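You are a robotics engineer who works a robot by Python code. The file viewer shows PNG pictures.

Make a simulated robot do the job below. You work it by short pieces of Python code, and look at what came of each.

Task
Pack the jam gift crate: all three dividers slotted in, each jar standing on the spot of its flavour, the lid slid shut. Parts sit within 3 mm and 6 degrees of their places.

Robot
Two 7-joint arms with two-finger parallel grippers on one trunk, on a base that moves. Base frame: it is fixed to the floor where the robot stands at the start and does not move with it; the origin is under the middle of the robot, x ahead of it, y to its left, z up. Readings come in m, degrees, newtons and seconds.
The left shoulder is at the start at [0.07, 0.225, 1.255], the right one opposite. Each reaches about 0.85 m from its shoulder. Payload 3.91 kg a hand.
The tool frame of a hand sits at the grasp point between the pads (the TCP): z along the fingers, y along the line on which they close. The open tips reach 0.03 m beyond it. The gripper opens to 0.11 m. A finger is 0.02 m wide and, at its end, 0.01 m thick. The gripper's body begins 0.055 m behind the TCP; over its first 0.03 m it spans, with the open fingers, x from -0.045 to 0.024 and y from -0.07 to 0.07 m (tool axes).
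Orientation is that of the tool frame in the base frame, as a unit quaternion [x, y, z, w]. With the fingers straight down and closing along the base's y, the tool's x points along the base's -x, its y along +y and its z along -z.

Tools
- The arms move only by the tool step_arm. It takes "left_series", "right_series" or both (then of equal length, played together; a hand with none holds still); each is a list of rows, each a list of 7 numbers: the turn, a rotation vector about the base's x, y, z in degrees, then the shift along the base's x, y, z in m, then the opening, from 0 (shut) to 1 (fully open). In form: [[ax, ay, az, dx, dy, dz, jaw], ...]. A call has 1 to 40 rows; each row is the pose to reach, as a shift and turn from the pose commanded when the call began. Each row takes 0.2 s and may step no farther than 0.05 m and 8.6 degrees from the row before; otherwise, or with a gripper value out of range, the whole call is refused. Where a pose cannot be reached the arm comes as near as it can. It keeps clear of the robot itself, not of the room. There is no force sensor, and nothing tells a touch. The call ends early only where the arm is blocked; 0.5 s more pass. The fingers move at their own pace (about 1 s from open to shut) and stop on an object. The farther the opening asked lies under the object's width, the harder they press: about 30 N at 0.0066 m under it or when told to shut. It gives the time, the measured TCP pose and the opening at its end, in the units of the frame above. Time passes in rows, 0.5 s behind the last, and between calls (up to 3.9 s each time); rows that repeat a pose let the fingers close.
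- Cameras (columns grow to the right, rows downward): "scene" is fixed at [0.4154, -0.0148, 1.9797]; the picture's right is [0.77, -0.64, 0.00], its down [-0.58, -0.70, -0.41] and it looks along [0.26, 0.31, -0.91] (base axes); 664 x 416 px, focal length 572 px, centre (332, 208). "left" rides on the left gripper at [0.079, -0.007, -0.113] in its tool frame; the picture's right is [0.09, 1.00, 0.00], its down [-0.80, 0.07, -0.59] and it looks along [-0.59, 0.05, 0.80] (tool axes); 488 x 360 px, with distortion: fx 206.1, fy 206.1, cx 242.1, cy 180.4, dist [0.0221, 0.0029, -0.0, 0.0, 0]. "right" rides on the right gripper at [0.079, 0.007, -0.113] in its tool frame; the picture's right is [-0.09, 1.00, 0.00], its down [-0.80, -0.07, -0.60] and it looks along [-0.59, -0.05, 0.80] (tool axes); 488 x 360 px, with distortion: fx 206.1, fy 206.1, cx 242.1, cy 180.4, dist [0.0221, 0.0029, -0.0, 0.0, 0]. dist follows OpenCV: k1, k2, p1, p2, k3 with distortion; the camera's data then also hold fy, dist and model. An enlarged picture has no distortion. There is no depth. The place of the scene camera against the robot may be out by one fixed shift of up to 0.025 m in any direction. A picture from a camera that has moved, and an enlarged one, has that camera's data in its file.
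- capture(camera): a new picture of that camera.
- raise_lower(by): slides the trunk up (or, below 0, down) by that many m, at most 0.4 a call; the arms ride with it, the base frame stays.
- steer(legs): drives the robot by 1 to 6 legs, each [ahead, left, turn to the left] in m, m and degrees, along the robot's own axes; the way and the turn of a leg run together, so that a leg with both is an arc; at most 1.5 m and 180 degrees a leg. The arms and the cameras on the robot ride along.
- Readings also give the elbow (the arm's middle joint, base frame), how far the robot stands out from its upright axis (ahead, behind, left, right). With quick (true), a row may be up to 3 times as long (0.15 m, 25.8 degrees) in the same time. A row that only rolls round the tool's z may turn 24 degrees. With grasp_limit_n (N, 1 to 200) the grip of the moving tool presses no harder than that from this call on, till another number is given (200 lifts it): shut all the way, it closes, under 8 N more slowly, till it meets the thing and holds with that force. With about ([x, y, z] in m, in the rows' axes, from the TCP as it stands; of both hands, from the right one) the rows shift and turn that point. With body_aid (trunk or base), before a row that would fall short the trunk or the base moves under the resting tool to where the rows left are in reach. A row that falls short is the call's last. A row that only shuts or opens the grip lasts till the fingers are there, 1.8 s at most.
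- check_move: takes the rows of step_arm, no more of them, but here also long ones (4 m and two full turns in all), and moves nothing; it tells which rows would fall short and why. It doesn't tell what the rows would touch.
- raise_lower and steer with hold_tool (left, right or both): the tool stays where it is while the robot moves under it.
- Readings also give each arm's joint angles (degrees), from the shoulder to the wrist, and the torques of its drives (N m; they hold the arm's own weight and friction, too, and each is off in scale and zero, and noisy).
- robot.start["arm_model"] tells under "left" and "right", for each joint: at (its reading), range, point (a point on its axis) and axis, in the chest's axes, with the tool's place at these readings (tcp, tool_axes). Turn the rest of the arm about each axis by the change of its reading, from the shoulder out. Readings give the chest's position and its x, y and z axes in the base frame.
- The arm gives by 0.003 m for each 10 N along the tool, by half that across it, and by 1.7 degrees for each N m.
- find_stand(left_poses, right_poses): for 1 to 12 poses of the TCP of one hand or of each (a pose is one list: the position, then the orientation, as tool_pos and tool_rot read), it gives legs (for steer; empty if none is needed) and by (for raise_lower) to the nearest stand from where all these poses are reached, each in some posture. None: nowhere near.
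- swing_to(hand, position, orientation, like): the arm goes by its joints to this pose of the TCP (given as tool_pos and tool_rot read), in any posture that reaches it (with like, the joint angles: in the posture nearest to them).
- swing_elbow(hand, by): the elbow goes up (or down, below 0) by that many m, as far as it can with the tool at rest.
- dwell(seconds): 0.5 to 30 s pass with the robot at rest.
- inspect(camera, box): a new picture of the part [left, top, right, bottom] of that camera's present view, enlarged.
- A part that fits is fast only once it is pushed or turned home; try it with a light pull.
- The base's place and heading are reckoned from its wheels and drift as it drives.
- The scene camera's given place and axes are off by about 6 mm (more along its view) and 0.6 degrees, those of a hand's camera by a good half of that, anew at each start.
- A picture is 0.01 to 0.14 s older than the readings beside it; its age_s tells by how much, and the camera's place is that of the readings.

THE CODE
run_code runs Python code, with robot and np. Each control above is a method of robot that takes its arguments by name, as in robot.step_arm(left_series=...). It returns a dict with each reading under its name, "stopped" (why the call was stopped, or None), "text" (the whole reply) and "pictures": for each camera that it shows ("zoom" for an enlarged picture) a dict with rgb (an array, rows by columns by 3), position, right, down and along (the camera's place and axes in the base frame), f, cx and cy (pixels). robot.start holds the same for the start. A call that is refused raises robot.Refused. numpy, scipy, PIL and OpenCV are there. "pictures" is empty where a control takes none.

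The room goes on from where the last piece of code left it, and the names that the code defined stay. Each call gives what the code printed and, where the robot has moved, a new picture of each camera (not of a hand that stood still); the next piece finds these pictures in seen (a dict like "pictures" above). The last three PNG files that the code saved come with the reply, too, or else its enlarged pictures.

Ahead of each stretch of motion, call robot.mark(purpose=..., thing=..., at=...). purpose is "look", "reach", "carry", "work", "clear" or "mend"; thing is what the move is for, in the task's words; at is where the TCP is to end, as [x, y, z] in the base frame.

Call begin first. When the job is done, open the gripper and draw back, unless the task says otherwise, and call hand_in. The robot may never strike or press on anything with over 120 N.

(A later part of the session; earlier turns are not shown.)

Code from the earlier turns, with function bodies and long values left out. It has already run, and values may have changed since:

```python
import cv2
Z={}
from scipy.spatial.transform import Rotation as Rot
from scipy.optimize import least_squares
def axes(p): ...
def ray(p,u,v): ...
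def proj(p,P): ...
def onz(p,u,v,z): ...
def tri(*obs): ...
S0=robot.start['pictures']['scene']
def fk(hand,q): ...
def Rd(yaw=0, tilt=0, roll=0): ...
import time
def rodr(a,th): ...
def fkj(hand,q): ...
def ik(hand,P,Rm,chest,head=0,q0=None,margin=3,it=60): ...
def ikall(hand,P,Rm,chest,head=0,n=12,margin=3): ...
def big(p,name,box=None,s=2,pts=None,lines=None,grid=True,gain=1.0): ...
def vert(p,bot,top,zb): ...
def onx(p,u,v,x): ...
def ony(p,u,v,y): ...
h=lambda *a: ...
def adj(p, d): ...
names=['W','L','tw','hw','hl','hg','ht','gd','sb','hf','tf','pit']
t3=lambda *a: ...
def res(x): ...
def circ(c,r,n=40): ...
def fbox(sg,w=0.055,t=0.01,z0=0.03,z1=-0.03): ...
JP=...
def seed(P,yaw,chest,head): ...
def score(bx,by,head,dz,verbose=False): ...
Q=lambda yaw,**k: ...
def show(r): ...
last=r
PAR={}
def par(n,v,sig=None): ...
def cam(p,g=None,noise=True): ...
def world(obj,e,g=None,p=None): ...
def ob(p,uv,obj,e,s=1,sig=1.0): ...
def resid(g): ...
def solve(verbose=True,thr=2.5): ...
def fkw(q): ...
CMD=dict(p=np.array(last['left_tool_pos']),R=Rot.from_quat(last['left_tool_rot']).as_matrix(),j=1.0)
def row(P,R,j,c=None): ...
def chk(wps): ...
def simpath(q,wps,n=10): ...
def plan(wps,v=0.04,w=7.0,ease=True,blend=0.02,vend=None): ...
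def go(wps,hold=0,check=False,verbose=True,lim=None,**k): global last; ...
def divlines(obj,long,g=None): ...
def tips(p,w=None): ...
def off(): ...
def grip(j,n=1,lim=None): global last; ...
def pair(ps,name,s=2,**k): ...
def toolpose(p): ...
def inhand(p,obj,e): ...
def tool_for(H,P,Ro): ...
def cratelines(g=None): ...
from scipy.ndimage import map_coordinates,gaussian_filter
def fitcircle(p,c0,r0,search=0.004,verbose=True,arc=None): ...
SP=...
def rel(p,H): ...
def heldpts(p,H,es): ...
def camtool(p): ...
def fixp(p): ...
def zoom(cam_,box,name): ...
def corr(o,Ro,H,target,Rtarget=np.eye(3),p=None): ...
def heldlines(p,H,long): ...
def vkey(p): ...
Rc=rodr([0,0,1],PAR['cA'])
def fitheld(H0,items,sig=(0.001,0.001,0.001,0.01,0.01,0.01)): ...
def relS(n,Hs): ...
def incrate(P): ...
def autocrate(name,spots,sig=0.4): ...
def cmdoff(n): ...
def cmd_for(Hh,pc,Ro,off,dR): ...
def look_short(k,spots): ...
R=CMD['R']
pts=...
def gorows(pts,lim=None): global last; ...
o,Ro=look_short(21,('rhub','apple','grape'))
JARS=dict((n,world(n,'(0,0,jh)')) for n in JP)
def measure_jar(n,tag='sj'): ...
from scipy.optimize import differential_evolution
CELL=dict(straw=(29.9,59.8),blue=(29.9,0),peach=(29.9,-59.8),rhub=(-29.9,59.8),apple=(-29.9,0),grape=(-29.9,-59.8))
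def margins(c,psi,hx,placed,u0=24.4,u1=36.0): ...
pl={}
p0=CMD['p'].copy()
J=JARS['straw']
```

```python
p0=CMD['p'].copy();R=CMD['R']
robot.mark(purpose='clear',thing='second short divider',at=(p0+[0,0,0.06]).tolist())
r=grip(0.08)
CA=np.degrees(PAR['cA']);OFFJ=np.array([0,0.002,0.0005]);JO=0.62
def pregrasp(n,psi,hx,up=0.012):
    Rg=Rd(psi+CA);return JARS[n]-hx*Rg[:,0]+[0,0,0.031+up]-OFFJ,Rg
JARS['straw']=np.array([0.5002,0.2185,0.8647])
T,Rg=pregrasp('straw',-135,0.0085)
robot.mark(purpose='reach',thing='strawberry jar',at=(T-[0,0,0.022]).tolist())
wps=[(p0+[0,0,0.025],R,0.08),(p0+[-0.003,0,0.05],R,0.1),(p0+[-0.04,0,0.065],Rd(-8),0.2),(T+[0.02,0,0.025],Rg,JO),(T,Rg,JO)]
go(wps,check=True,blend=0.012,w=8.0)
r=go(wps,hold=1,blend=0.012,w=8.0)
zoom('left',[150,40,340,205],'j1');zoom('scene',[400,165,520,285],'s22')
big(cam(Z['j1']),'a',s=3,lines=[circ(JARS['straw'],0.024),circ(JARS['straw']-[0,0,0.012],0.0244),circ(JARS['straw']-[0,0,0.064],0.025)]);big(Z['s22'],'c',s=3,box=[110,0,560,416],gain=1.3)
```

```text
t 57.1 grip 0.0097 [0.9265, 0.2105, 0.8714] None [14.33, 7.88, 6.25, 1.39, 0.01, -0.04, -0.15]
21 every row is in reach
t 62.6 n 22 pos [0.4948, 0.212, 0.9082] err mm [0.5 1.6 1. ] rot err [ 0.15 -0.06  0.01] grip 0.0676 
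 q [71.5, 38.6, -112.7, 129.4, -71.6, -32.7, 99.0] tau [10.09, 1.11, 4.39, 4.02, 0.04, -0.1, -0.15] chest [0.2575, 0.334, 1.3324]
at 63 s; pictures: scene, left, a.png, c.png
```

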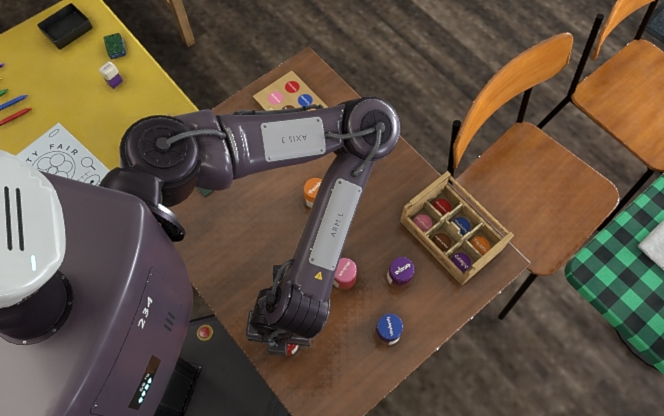

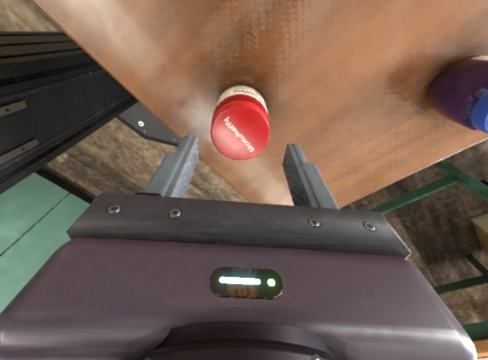

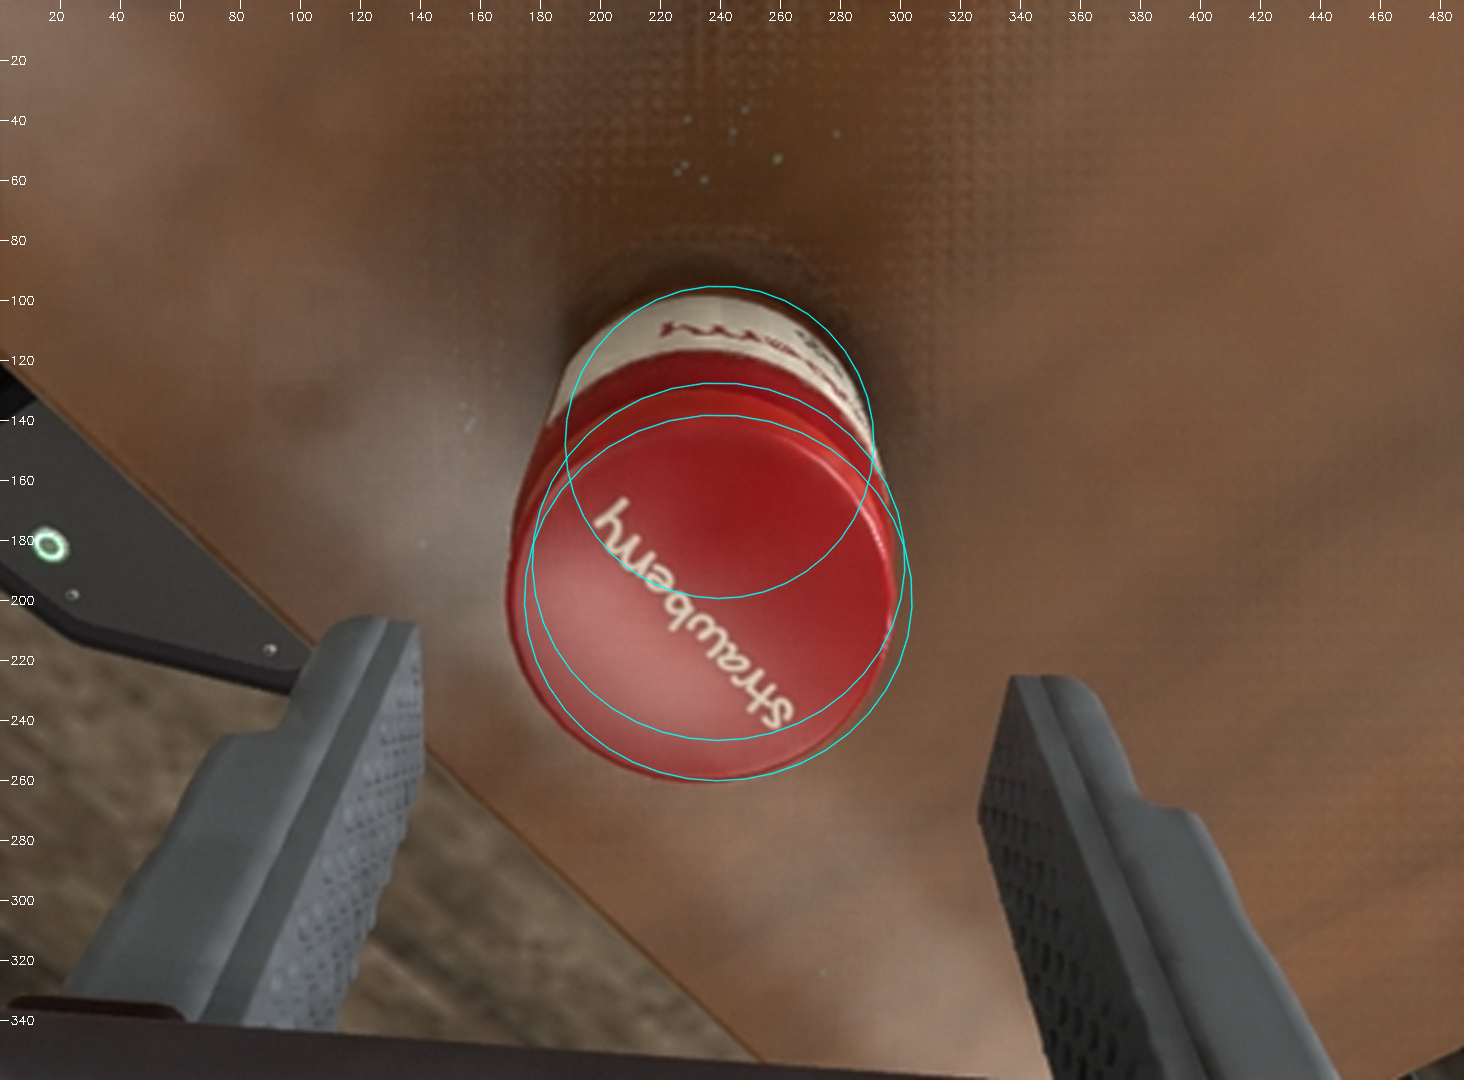

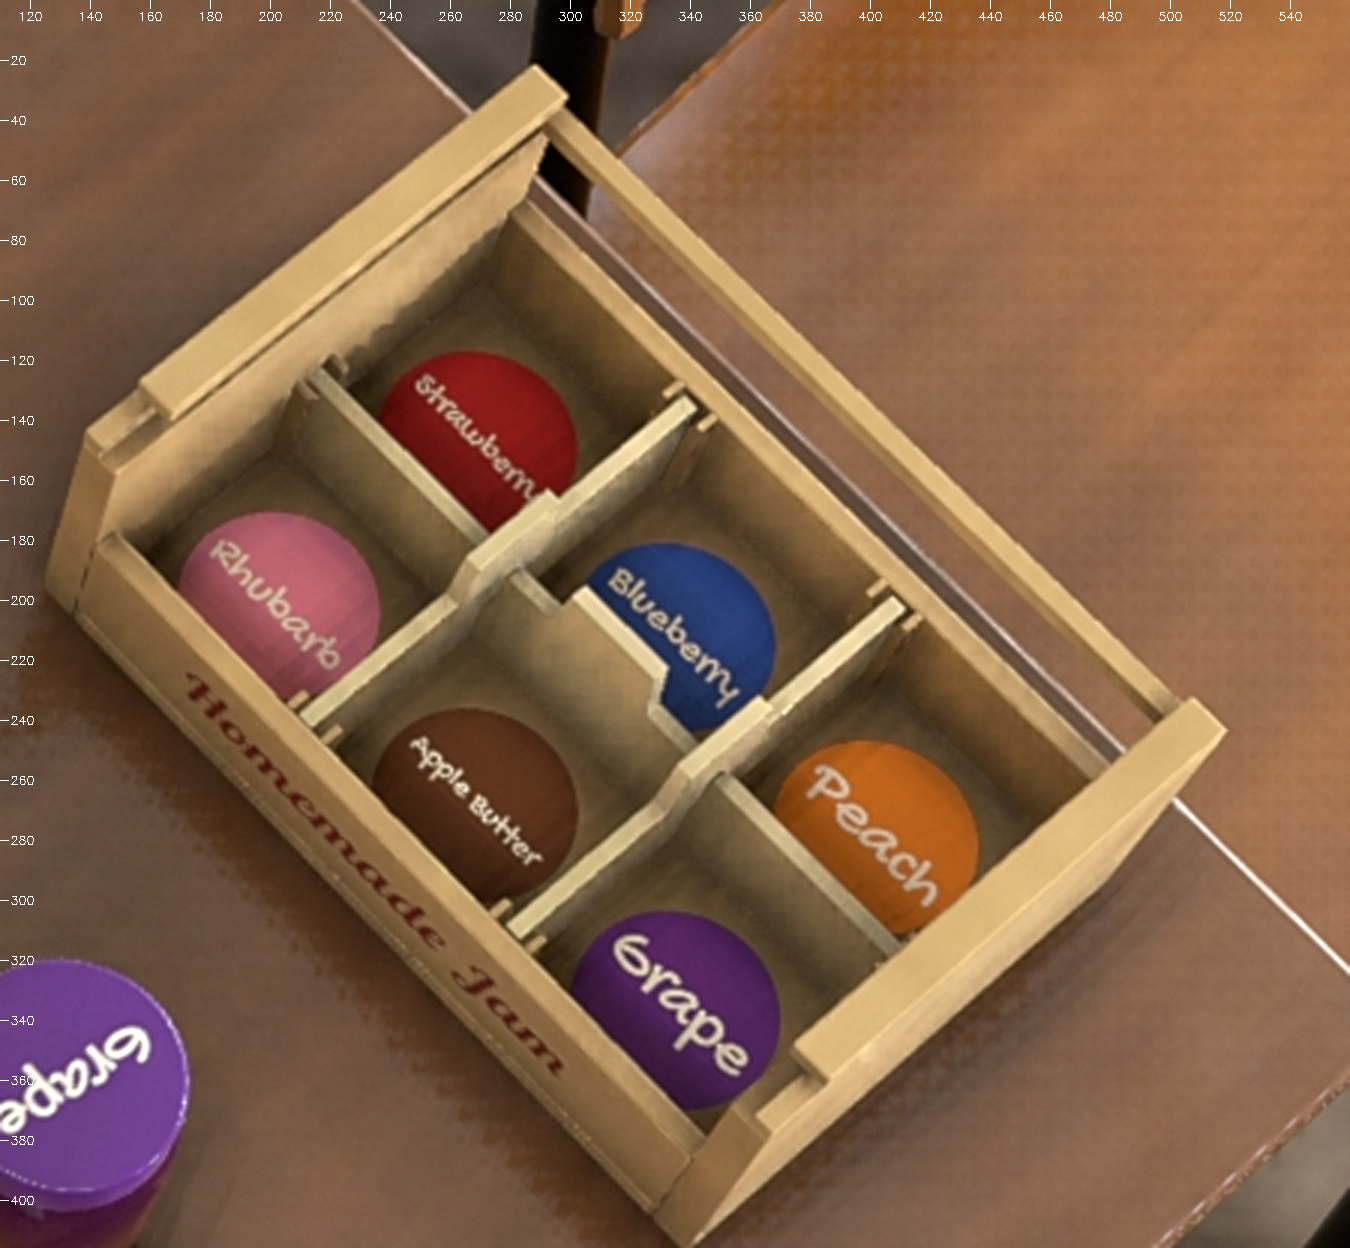

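```python
def track_crate(name,ref='s11',verbose=True):
    """planar crate pose from scene picture (same box as ref)"""
    a=cv2.cvtColor(Z[ref]['rgb'],cv2.COLOR_RGB2GRAY).astype(np.float32);b=cv2.cvtColor(Z[name]['rgb'],cv2.COLOR_RGB2GRAY).astype(np.float32)
    c=cam(Z[ref]);g=dict(PAR,**CR0);P=[];Qs=[]
    for e in ['(W,L-tw/2,ht)','(-W+sb/2,L-tw/2,hg)','(W,-L+tw/2,ht)','(-W+sb/2,-L+tw/2,hg)','(-W,-L,0)','(-W,L,0)','(-W,0.04,0.02)','(-W,-0.05,0.02)']:
        X=world('c',e,g);u,v=np.round(proj(c,X)[0]).astype(int);hw_,sr=11,14
        v=int(np.clip(v,hw_,415-hw_));t0,t1=max(0,v-hw_-sr),min(416,v+hw_+sr+1)
        m=cv2.matchTemplate(b[t0:t1,u-hw_-sr:u+hw_+sr+1],a[v-hw_:v+hw_+1,u-hw_:u+hw_+1],cv2.TM_CCOEFF_NORMED);_,mx,_,(i,j)=cv2.minMaxLoc(m)
        if mx<0.9 or not(0<i<m.shape[1]-1 and 0<j<m.shape[0]-1): continue
        sp=lambda l,c_,r:0.5*(l-r)/(l-2*c_+r)
        du=i-sr+sp(*m[j,i-1:i+2]);dv=j+t0-(v-hw_)+sp(*m[j-1:j+2,i]);uv=proj(c,X)[0]
        P.append(np.array(eval(e,{},PAR))[:2]);Qs.append(onz(c,uv[0]+du,uv[1]+dv,X[2])[:2])
    P=np.array(P);Qs=np.array(Qs)
    s=least_squares(lambda x:((P@rodr([0,0,1],x[2])[:2,:2].T+x[:2]-Qs)/0.0002).ravel(),[g['cX'],g['cY'],g['cA']],loss='soft_l1')
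    if verbose: print('crate moved mm',((s.x[:2]-[g['cX'],g['cY']])*1000).round(2),'deg',np.degrees(s.x[2]-g['cA']).round(2),'n',len(P),'rms mm',(np.sqrt(np.mean(s.fun**2))*0.2).round(2))
    if len(P)>=3: PAR.update(cX=s.x[0],cY=s.x[1],cA=s.x[2])
CR0={k:PAR[k] for k in ('cX','cY','cA')}
for n in ('s17','s22'): track_crate(n)
def jar_in_tool(name,guess,zfix=None):
    """cap-top centre in the tool frame; guess in tool frame"""
    p=Z[name];R=Rot.from_quat(p['tq']).as_matrix();t=p['tp'];c0=t+R@np.array(guess);yaw=np.degrees(np.arctan2(-R[1,0],-R[0,0]))
    uv,c_,r_=fitcircle(name,c0,0.0242,search=0.004,arc=(yaw-115,yaw+115),verbose=False)
    uv,c_,r_=fitcircle(name,c_,r_,search=0.0015,arc=(yaw-110,yaw+110),verbose=False)
    o=cam(p)['position'];c2=o+(c_-o)*RJ/r_
    print('jar in tool mm',(R.T@(c_-t)*1000).round(1),'r',round(r_*1000,2),' by radius',(R.T@(c2-t)*1000).round(1));return R.T@(c_-t),R.T@(c2-t)
RJ=0.0243
p=Z['j1'];g=Rot.from_quat(p['tq']).as_matrix().T@(JARS['straw']-p['tp']);print(g)
a,b=jar_in_tool('j1',g)
m=(a+b)/2;d=CMD['R']@(m-[0.0085,0,0.0205]);print(d)
r=go([(CMD['p']+[d[0],d[1],-0.004],CMD['R'],JO),(CMD['p']+d,CMD['R'],0.56)],v=0.01,blend=0)
zoom('left',[150,80,340,215],'j2');a,b=jar_in_tool('j2',[0.0085,0,0.0205])
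def jarlines(name,h):
    p=Z[name];R=Rot.from_quat(p['tq']).as_matrix();c=p['tp']+R@h
    return [circ(c,0.0243),circ(c-[0,0,0.012],0.0244)]
big(cam(Z['j2']),'a',s=3,lines=jarlines('j2',b))
```

```text
crate moved mm [ 0.   -0.03] deg 0.02 n 7 rms mm 0.04
crate moved mm [-0.59  0.16] deg 0.14 n 7 rms mm 0.1
[0.0085 0.0001 0.0428]
jar in tool mm [ 8.1 -2.1 42.8] r 24.14  by radius [ 7.6 -2.  43.9]
[-0.0019  0.001  -0.0228]
t 64.3 n 5 pos [0.493, 0.214, 0.8864] err mm [0.6 2.6 2. ] rot err [ 0.02  0.26 -0.24] grip 0.0628 
 q [68.6, 38.6, -114.3, 126.1, -67.4, -35.3, 94.1] tau [10.86, 0.1, 4.48, 4.67, -0.09, 0.07, -0.17] chest [0.2575, 0.334, 1.3325]
jar in tool mm [ 8.3  0.1 20.5] r 24.15  by radius [ 7.9  0.1 21.3]
at 64 s; pictures: scene, left, a.png
```

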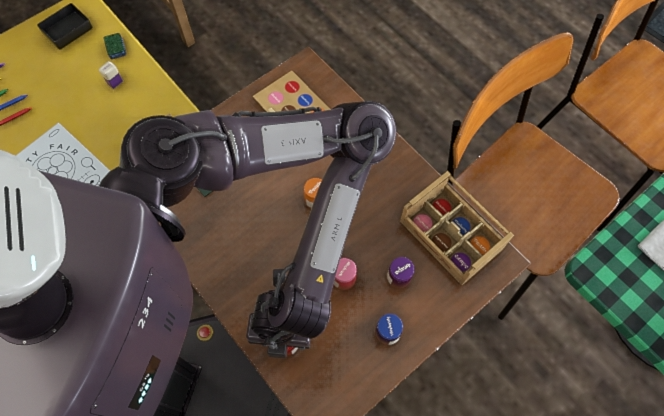

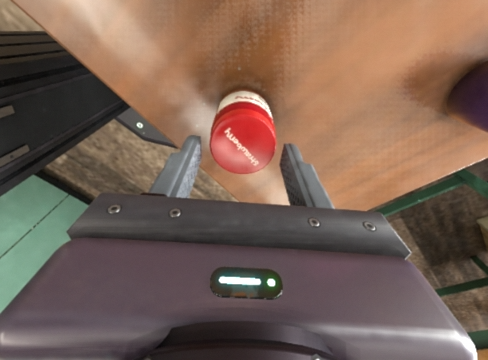

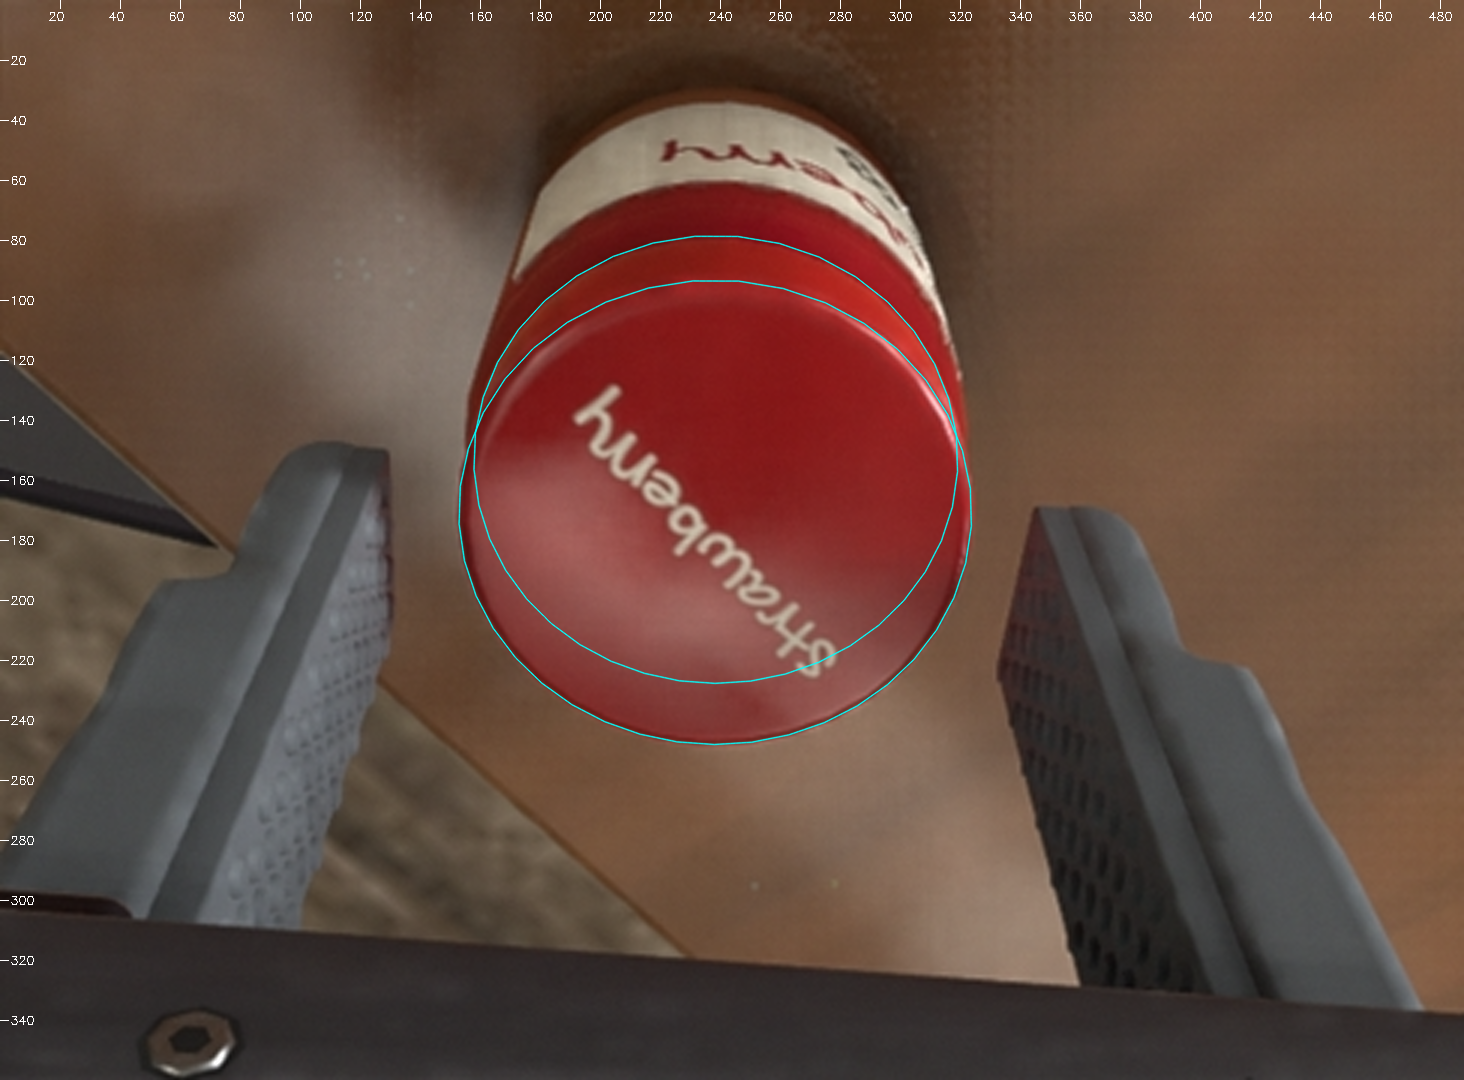

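```python
r=grip(0.0)
zoom('left',[150,80,340,215],'j3');a,b=jar_in_tool('j3',[0.0082,0,0.021])
big(cam(Z['j3']),'a',s=2,lines=jarlines('j3',b))
```

```text
t 65.4 grip 0.048 [0.493, 0.214, 0.8861] None [10.84, 0.54, 4.92, 4.88, -0.04, -0.05, -0.14]
jar in tool mm [ 8.7  0.1 21. ] r 24.41  by radius [ 9.   0.  20.4]
at 65 s; pictures: scene, left, a.png
```

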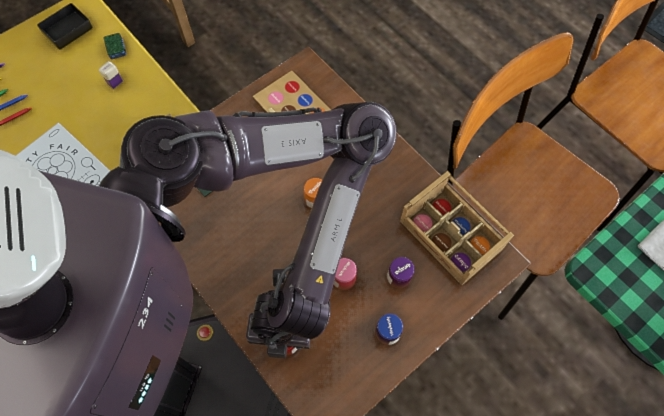

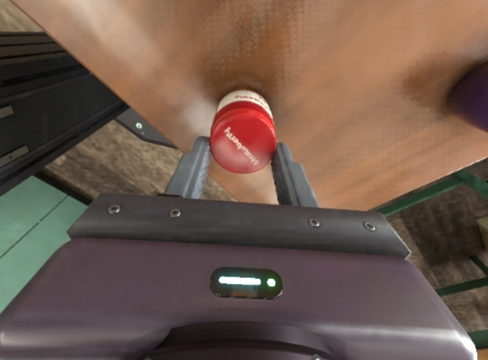

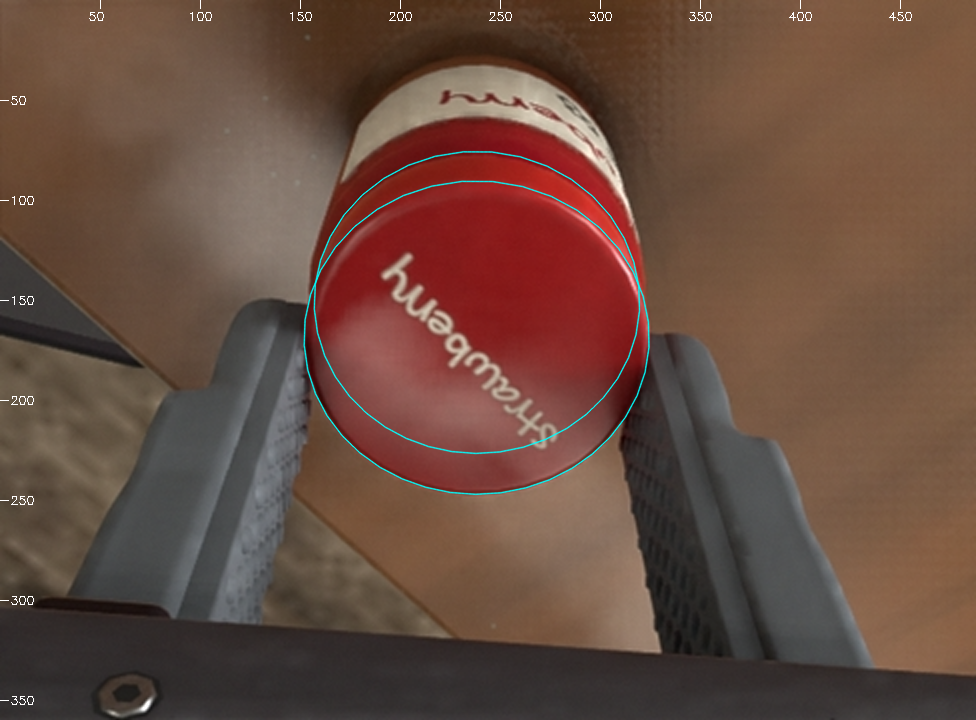

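```python
Tend=world('c','(pit/2,pit,hf+jh+0.021)')
robot.mark(purpose='carry',thing='strawberry jar',at=(Tend-0.0087*CMD['R'][:,0]).tolist())
r=go([(CMD['p']+[0.003,0,0.015],CMD['R'],0)],v=0.01,blend=0,ease=False,hold=0)
zoom('left',[150,80,340,215],'j4');a,b=jar_in_tool('j4',[0.0087,0,0.021])
pair([Z['j3'],Z['j4']],'a',s=3,box=[120,0,360,280])
```

```text
t 66.2 n 2 pos [0.4955, 0.2147, 0.8988] err mm [ 0.1  3.3 -0.6] rot err [ 0.    0.   -0.14] grip 0.048 
 q [70.9, 38.9, -114.0, 128.4, -69.4, -33.9, 96.8] tau [11.06, 0.83, 4.97, 4.89, -0.13, 0.08, -0.1] chest [0.2576, 0.334, 1.3326]
jar in tool mm [ 8.7  0.1 21. ] r 24.41  by radius [ 9.   0.  20.4]
at 66 s; pictures: scene, left, a.png
```

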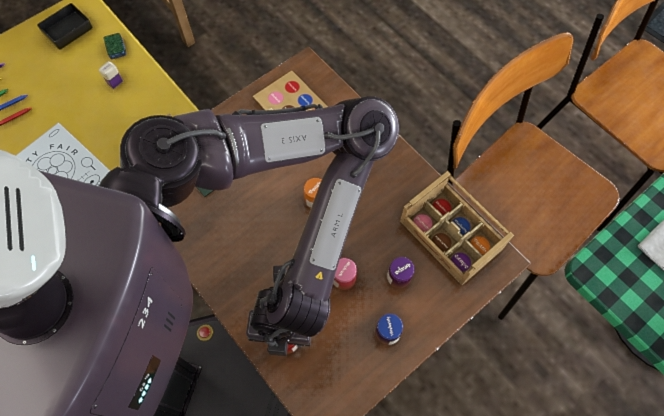

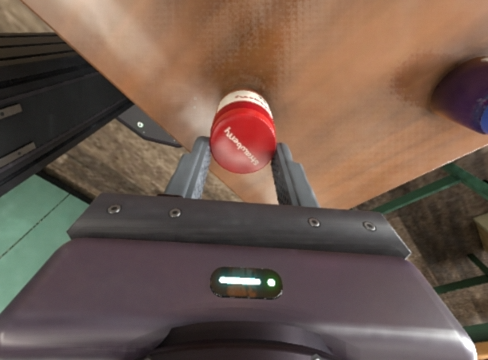

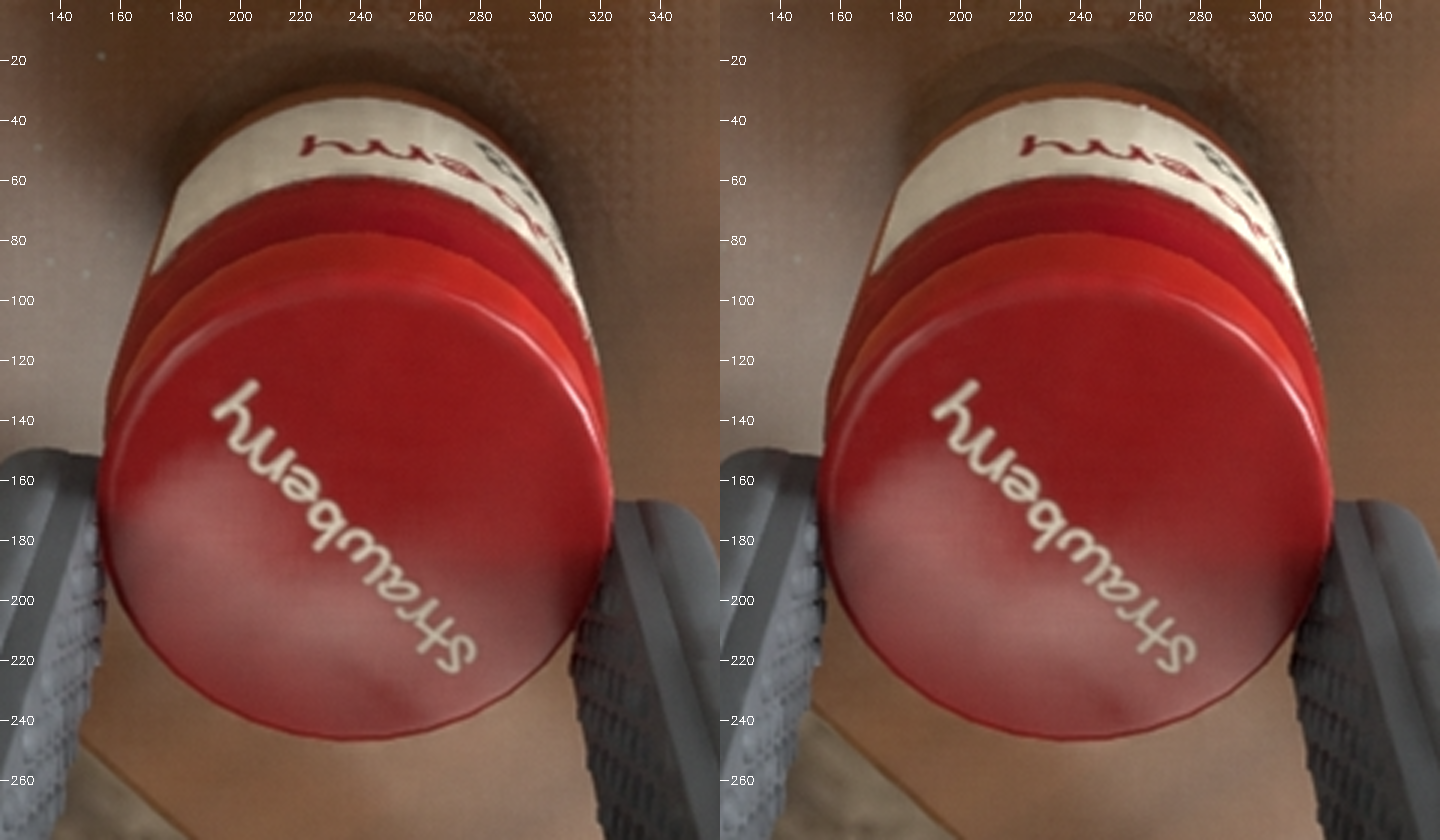

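```python
JH=0.0645
def jar_cmd(h,pc,psi,off=np.array([0,0.002,0.0])):
    """TCP command for jar bottom centre at pc (crate frame, m); h cap top in tool"""
    R=Rd(psi+np.degrees(PAR['cA']));return world('c',tuple(pc))+[0,0,JH]-R@h-off,R
hj=np.array([0.0088,0.0001,0.0208])
T,R=jar_cmd(hj,(0.0299-0.003,0.0598-0.003,0.045),-135)
p0=CMD['p'].copy()
wps=[([p0[0]+0.02,p0[1],0.965],CMD['R'],0),([p0[0]+0.07,p0[1],0.978],CMD['R'],0),(T+[-0.03,-0.005,0.05],R,0),(T+[-0.001,-0.001,0.045],R,0),(T,R,0)]
go(wps,check=True,blend=0.01,v=0.035)
r=go(wps,hold=1,blend=0.01,v=0.035)
def raillines():
    return [[world('c',q) for q in eval('[(W-tf,L-tw,hg),(W-tf,-L+tw,hg),(W,-L+tw,hg),(W,L-tw,hg)]',{},PAR)]]
zoom('left',[110,20,390,215],'j5');zoom('scene',[400,165,520,285],'s23');track_crate('s23')
a,b=jar_in_tool('j5',hj)
big(cam(Z['j5']),'a',s=3,lines=cratelines()+raillines());big(Z['s23'],'c',s=3,box=[110,0,560,416],gain=1.3)
```

```text
18 every row is in reach
t 70.8 n 19 pos [0.9487, 0.2313, 0.9325] err mm [-0.4  3.5  1.5] rot err [-0.15  0.06 -0.28] grip 0.048 
 q [88.5, 62.9, -117.2, 67.4, -62.9, 10.0, 17.5] tau [15.28, -0.4, 6.61, -1.52, -0.11, -0.09, -0.09] chest [0.2578, 0.3344, 1.3346]
crate moved mm [-0.61  0.23] deg 0.18 n 6 rms mm 0.08
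jar in tool mm [ 8.8  0.1 20.8] r 24.33  by radius [ 8.9  0.1 20.6]
at 71 s; pictures: scene, left, a.png, c.png
```

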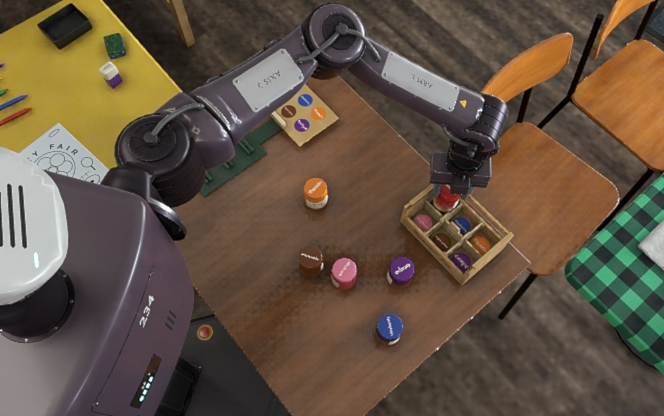

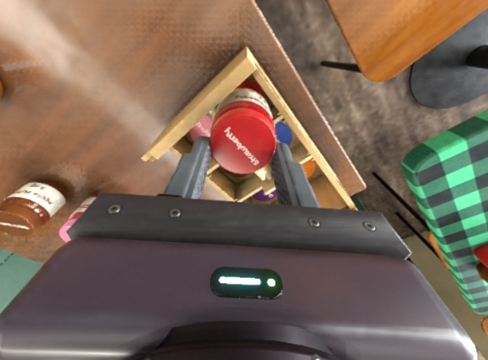

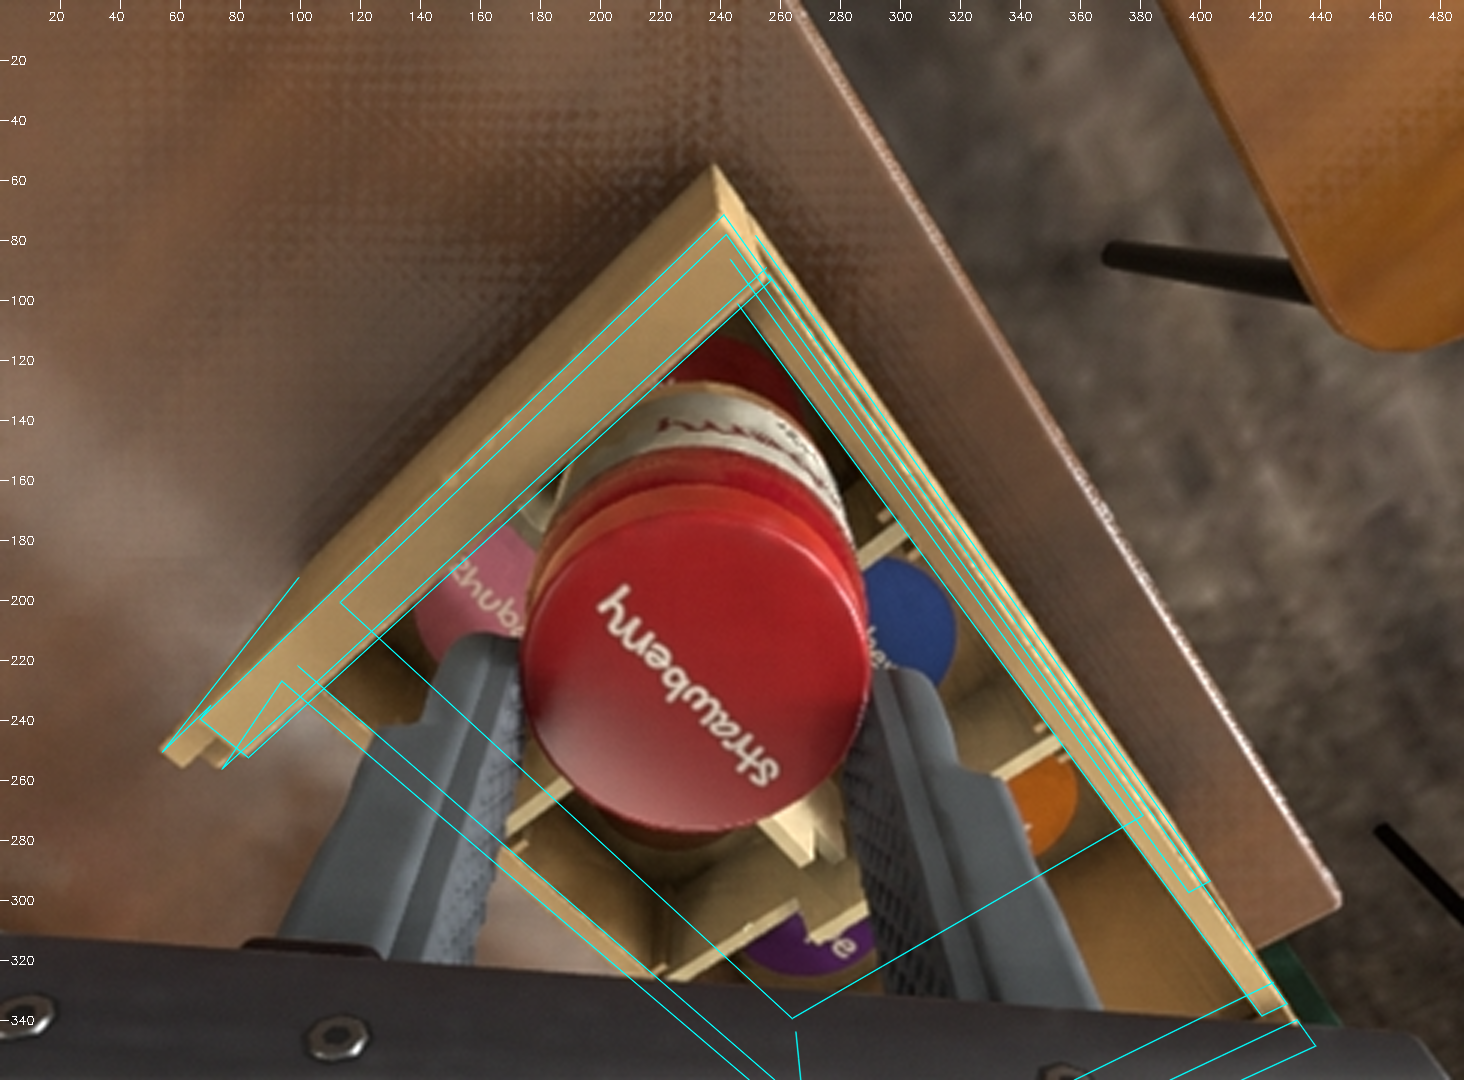

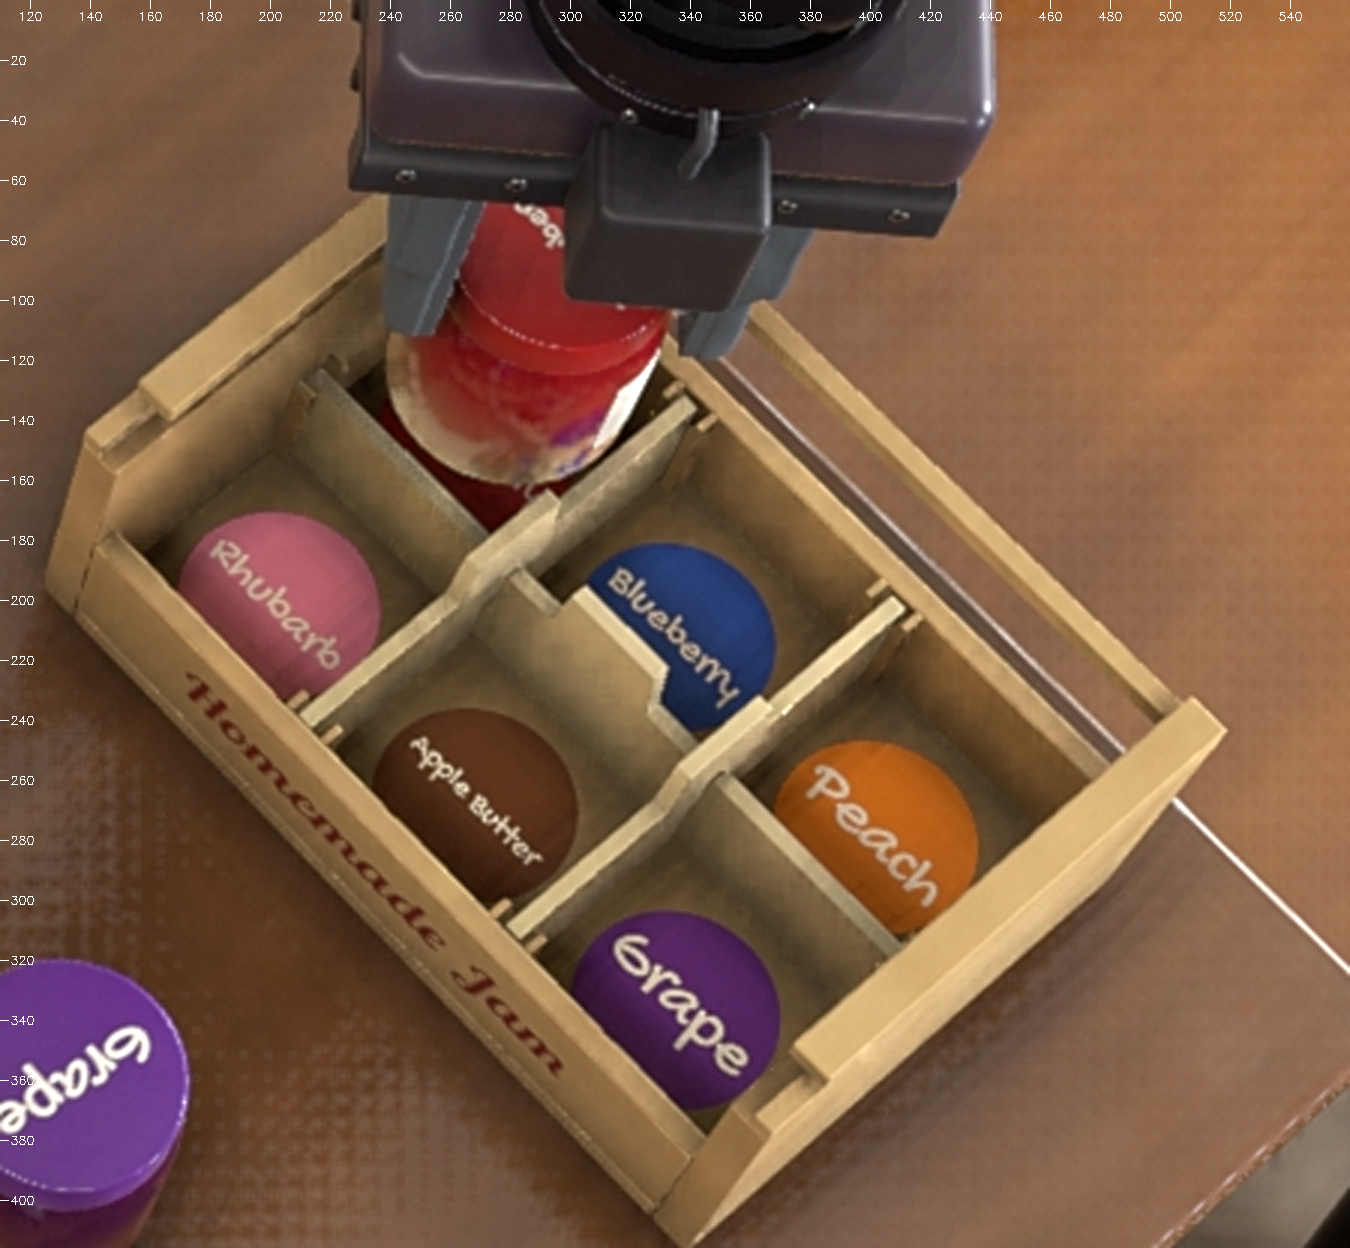

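```python
PLACED={}
def crate_boxes():
    g=PAR;W,L,tw,hw,hl,hg,ht,gd,sb,hf,tf,pit=[g[n] for n in names];B=[]
    for s in(-1,1):
        yy=lambda a,b:sorted((s*a,s*b))
        B+=[([-W,W],yy(L-tw,L),[0,hl]),([-W,W],yy(L-tw+gd,L),[hl,hg]),([-W+sb,W],yy(L-tw,L),[hg,ht]),(yy(W-tf,W),[-L+tw,L-tw],[0,hw])]
    B.append(([W-tf,W],[-L+tw-gd,L-tw+gd],[hl,hg]))
    D=[([-.002,.002],[-.087,.087],[hf,hf+.0336]),([-.002,.002],[-.013,.013],[hf,hf+.0496])]
    for s in(-1,1):
        D+=[([-.057,.057],[s*pit/2-.002,s*pit/2+.002],[hf,hf+.0336]),([-.013,.013],[s*pit/2-.002,s*pit/2+.002],[hf,hf+.0496])]
        for s2 in(-1,1): D.append((sorted((s2*(W-tf),s2*(W-tf-.0055))),[s*pit/2-.006,s*pit/2+.006],[hf,hw]))
    return np.array(B),np.array(D)
def hit_box(o,P,b,eps=0.0003):
    d=P-o;d[np.abs(d)<1e-12]=1e-12;t1=(b[:,0]+eps-o)/d;t2=(b[:,1]-eps-o)/d
    tn=np.minimum(t1,t2).max(1);tx=np.maximum(t1,t2).min(1);return (tn<tx)&(tn<1)&(tx>0)
def hit_cyl(o,P,c,r,z0,z1):
    out=np.zeros(len(P),bool)
    for z in np.linspace(z0,z1,14):
        t=(z-o[2])/(P[:,2]-o[2]);out|=(t<1)&(np.linalg.norm(o[:2]+t[:,None]*(P[:,:2]-o[:2])-c[:2],axis=1)<r)
    return out
def crate_samples():
    g=PAR;P=[];D=[]
    ex=['(-W+sb,s*L,ht),(W,s*L,ht)','(-W+sb,s*(L-tw),ht),(W,s*(L-tw),ht)','(W,s*L,ht),(W,s*(L-tw),ht)','(-W+sb,s*L,ht),(-W+sb,s*(L-tw),ht)','(-W,s*L,hg),(-W+sb,s*L,hg)','(-W,s*L,hg),(-W,s*(L-tw+gd),hg)',
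        '(-W,s*(L-tw),hl),(W,s*(L-tw),hl)','(-W,s*(L-tw),hw),(-W,s*(L-tw),hl)','(W,s*(L-tw),hw),(W,s*(L-tw),hl)','(s*W,L-tw,hw),(s*W,-L+tw,hw)','(s*(W-tf),L-tw,hw),(s*(W-tf),-L+tw,hw)','(s*W,L,0),(s*W,L,hg)','(s*W,-L,0),(s*W,-L,hg)','(W-tf/2+s*tf/2,L-tw,hg),(W-tf/2+s*tf/2,-L+tw,hg)']
    for e in ex:
        for s in(-1,1):
            a,b=np.array(eval(e,{},dict(g,s=s)));n=max(3,int(np.linalg.norm(b-a)/0.0025))
            for t in (np.arange(n)+0.5)/n: P.append(a+(b-a)*t);D.append((b-a)/np.linalg.norm(b-a))
    for e in SP.values():
        c=np.array(eval(e,{},g))
        for a in np.linspace(0,2*np.pi,60,endpoint=False): P.append(c+0.02185*np.array([np.cos(a),np.sin(a),0]));D.append([-np.sin(a),np.cos(a),0])
    return np.array(P),np.array(D)
def fit_view(name,hjar=None,extra=None,verbose=True,draw=None):
    p=Z[name];k=vkey(p);Pc,Dc=crate_samples();Rc=rodr([0,0,1],PAR['cA']);oc=world('c','(0,0,0)');Pw=Pc@Rc.T+oc;Dw=Dc@Rc.T
    im=gaussian_filter(p['rgb'].astype(float),(0.7,0.7,0));H_,W_=im.shape[:2];B,Dv=crate_boxes()
    for it,sr in enumerate((0.003,0.0015,0.001,0.0008)):
        c=cam(p);o=c['position'];t,R=toolpose(p);ol=Rc.T@(o-oc);vis=np.ones(len(Pc),bool)
        for b in B: vis&=~hit_box(ol,Pc,b)
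        for b in Dv: vis&=~hit_box(ol,Pc,b,-0.001)
        for q in PLACED.values(): vis&=~hit_cyl(ol,Pc,np.array(q),0.028,0.005,0.072)
        w=p['gw']/2;ot=R.T@(o-t);Pt=(Pw-t)@R
        for b in [([-.012,.012],[w-.001,w+.017],[-.06,.032]),([-.012,.012],[-w-.017,-w+.001],[-.06,.032]),([-.05,.0255],[-.08,.08],[-.1,-.053])]+(extra or []): vis&=~hit_box(ot,Pt,np.array(b),0)
        if hjar is not None: cj=t+R@hjar;vis&=~hit_cyl(o,Pw,cj,0.028,cj[2]-0.066,cj[2]+0.001)
        uv=proj(c,Pw);tg=proj(c,Pw+1e-4*Dw)-uv;ln=np.linalg.norm(tg,axis=1);nn=np.c_[-tg[:,1],tg[:,0]]/ln[:,None];px=p['f']/((Pw-o)@c['along'])
        vis&=(uv[:,0]>6)&(uv[:,0]<W_-6)&(uv[:,1]>6)&(uv[:,1]<H_-6)&(ln/1e-4/px>0.15)
        idx=[];tar=[];wt=[]
        for i in np.where(vis)[0]:
            ss=np.linspace(-1,1,41)*max(2.5,sr*px[i]);q=uv[i]-0.5+ss[:,None]*nn[i];v=np.array([map_coordinates(im[...,ch],[q[:,1],q[:,0]],order=3,prefilter=False,mode='nearest') for ch in range(3)]).T
            gmag=np.linalg.norm(np.gradient(v,ss,axis=0),axis=1);j=gmag.argmax()
            if 1<j<39 and gmag[j]>6: idx.append(i);tar.append(uv[i]+ss[j]*nn[i]);wt.append(min(1,gmag[j]/25))
        idx=np.array(idx);tar=np.array(tar);wt=np.array(wt);ks=[k+str(i) for i in range(6)];sg=np.array([.0012]*3+[.002]*3)
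        def f(x):
            r=((proj(cam(p,dict(PAR,**dict(zip(ks,x)))),Pw[idx])-tar)*nn[idx]).sum(1)/px[idx]/0.00025
            return np.r_[wt*np.sign(r)*np.sqrt(np.log1p(r*r))*0.4,x/sg]
        s=least_squares(f,[PAR[q] for q in ks],x_scale=sg);PAR.update(zip(ks,s.x))
    if verbose: print('view fit n',len(idx),'/',vis.sum(),'med res mm',np.median(np.abs(((proj(cam(p),Pw[idx])-tar)*nn[idx]).sum(1)/px[idx]*1000)).round(2),'d',(s.x*1000).round(1))
    if draw: big(cam(p),draw,s=3,pts=Pw[idx][::2],gain=1.2)
def state(name,hjar,cell,u1=36.0):
    t,R=toolpose(Z[name]);Rc=rodr([0,0,1],PAR['cA']);top=incrate(t+R@hjar);psi=np.degrees(np.arctan2(-R[1,0],-R[0,0])-PAR['cA']);tilt=Rc.T@R[:,2]
    m=margins(top[:2],psi,hjar[0]*1000,{k:np.array(v)*1000 for k,v in PLACED.items()},u1=u1)
    print('cap off',(top[:2]-CELL[cell]).round(1),'bottom z',round(top[2]-JH*1000,1),'tips z',incrate(t+R@[0,0,0.03])[2].round(1),'psi',round(psi,1),'tool tilt',np.degrees(tilt[:2]).round(2),{k:round(float(v),1) for k,v in m.items() if v<15})
    return np.r_[top[:2],top[2]-JH*1000]/1000
t0=time.time();fit_view('j5',hj,draw='a');print(time.time()-t0);o=state('j5',hj,'straw')
# body radius from silhouette
p=Z['j5'];t,R=toolpose(p);cj=t+R@hj
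big(cam(p),'b',[150,100,320,300],5,lines=[circ(cj-[0,0,z],0.026) for z in (0.02,0.04,0.06)])
big(cam(Z['s23']),'c',[210,40,380,190],6,lines=[circ(cj-[0,0,z],0.026) for z in (0.02,0.06)]+[circ(cj,0.0243)],gain=1.2)
```

```text
view fit n 418 / 440 med res mm 0.28 d [-0.4 -0.2 -0.6 -1.2 -0.3  1.7]
2.2292308807373047
cap off [-4.1 -1.8] bottom z 45.2 tips z 100.6 psi -135.4 tool tilt [-0.2  -0.21] {'rail': 6.1, 'wall': 3.2}
at 71 s; pictures: a.png, b.png, c.png
```

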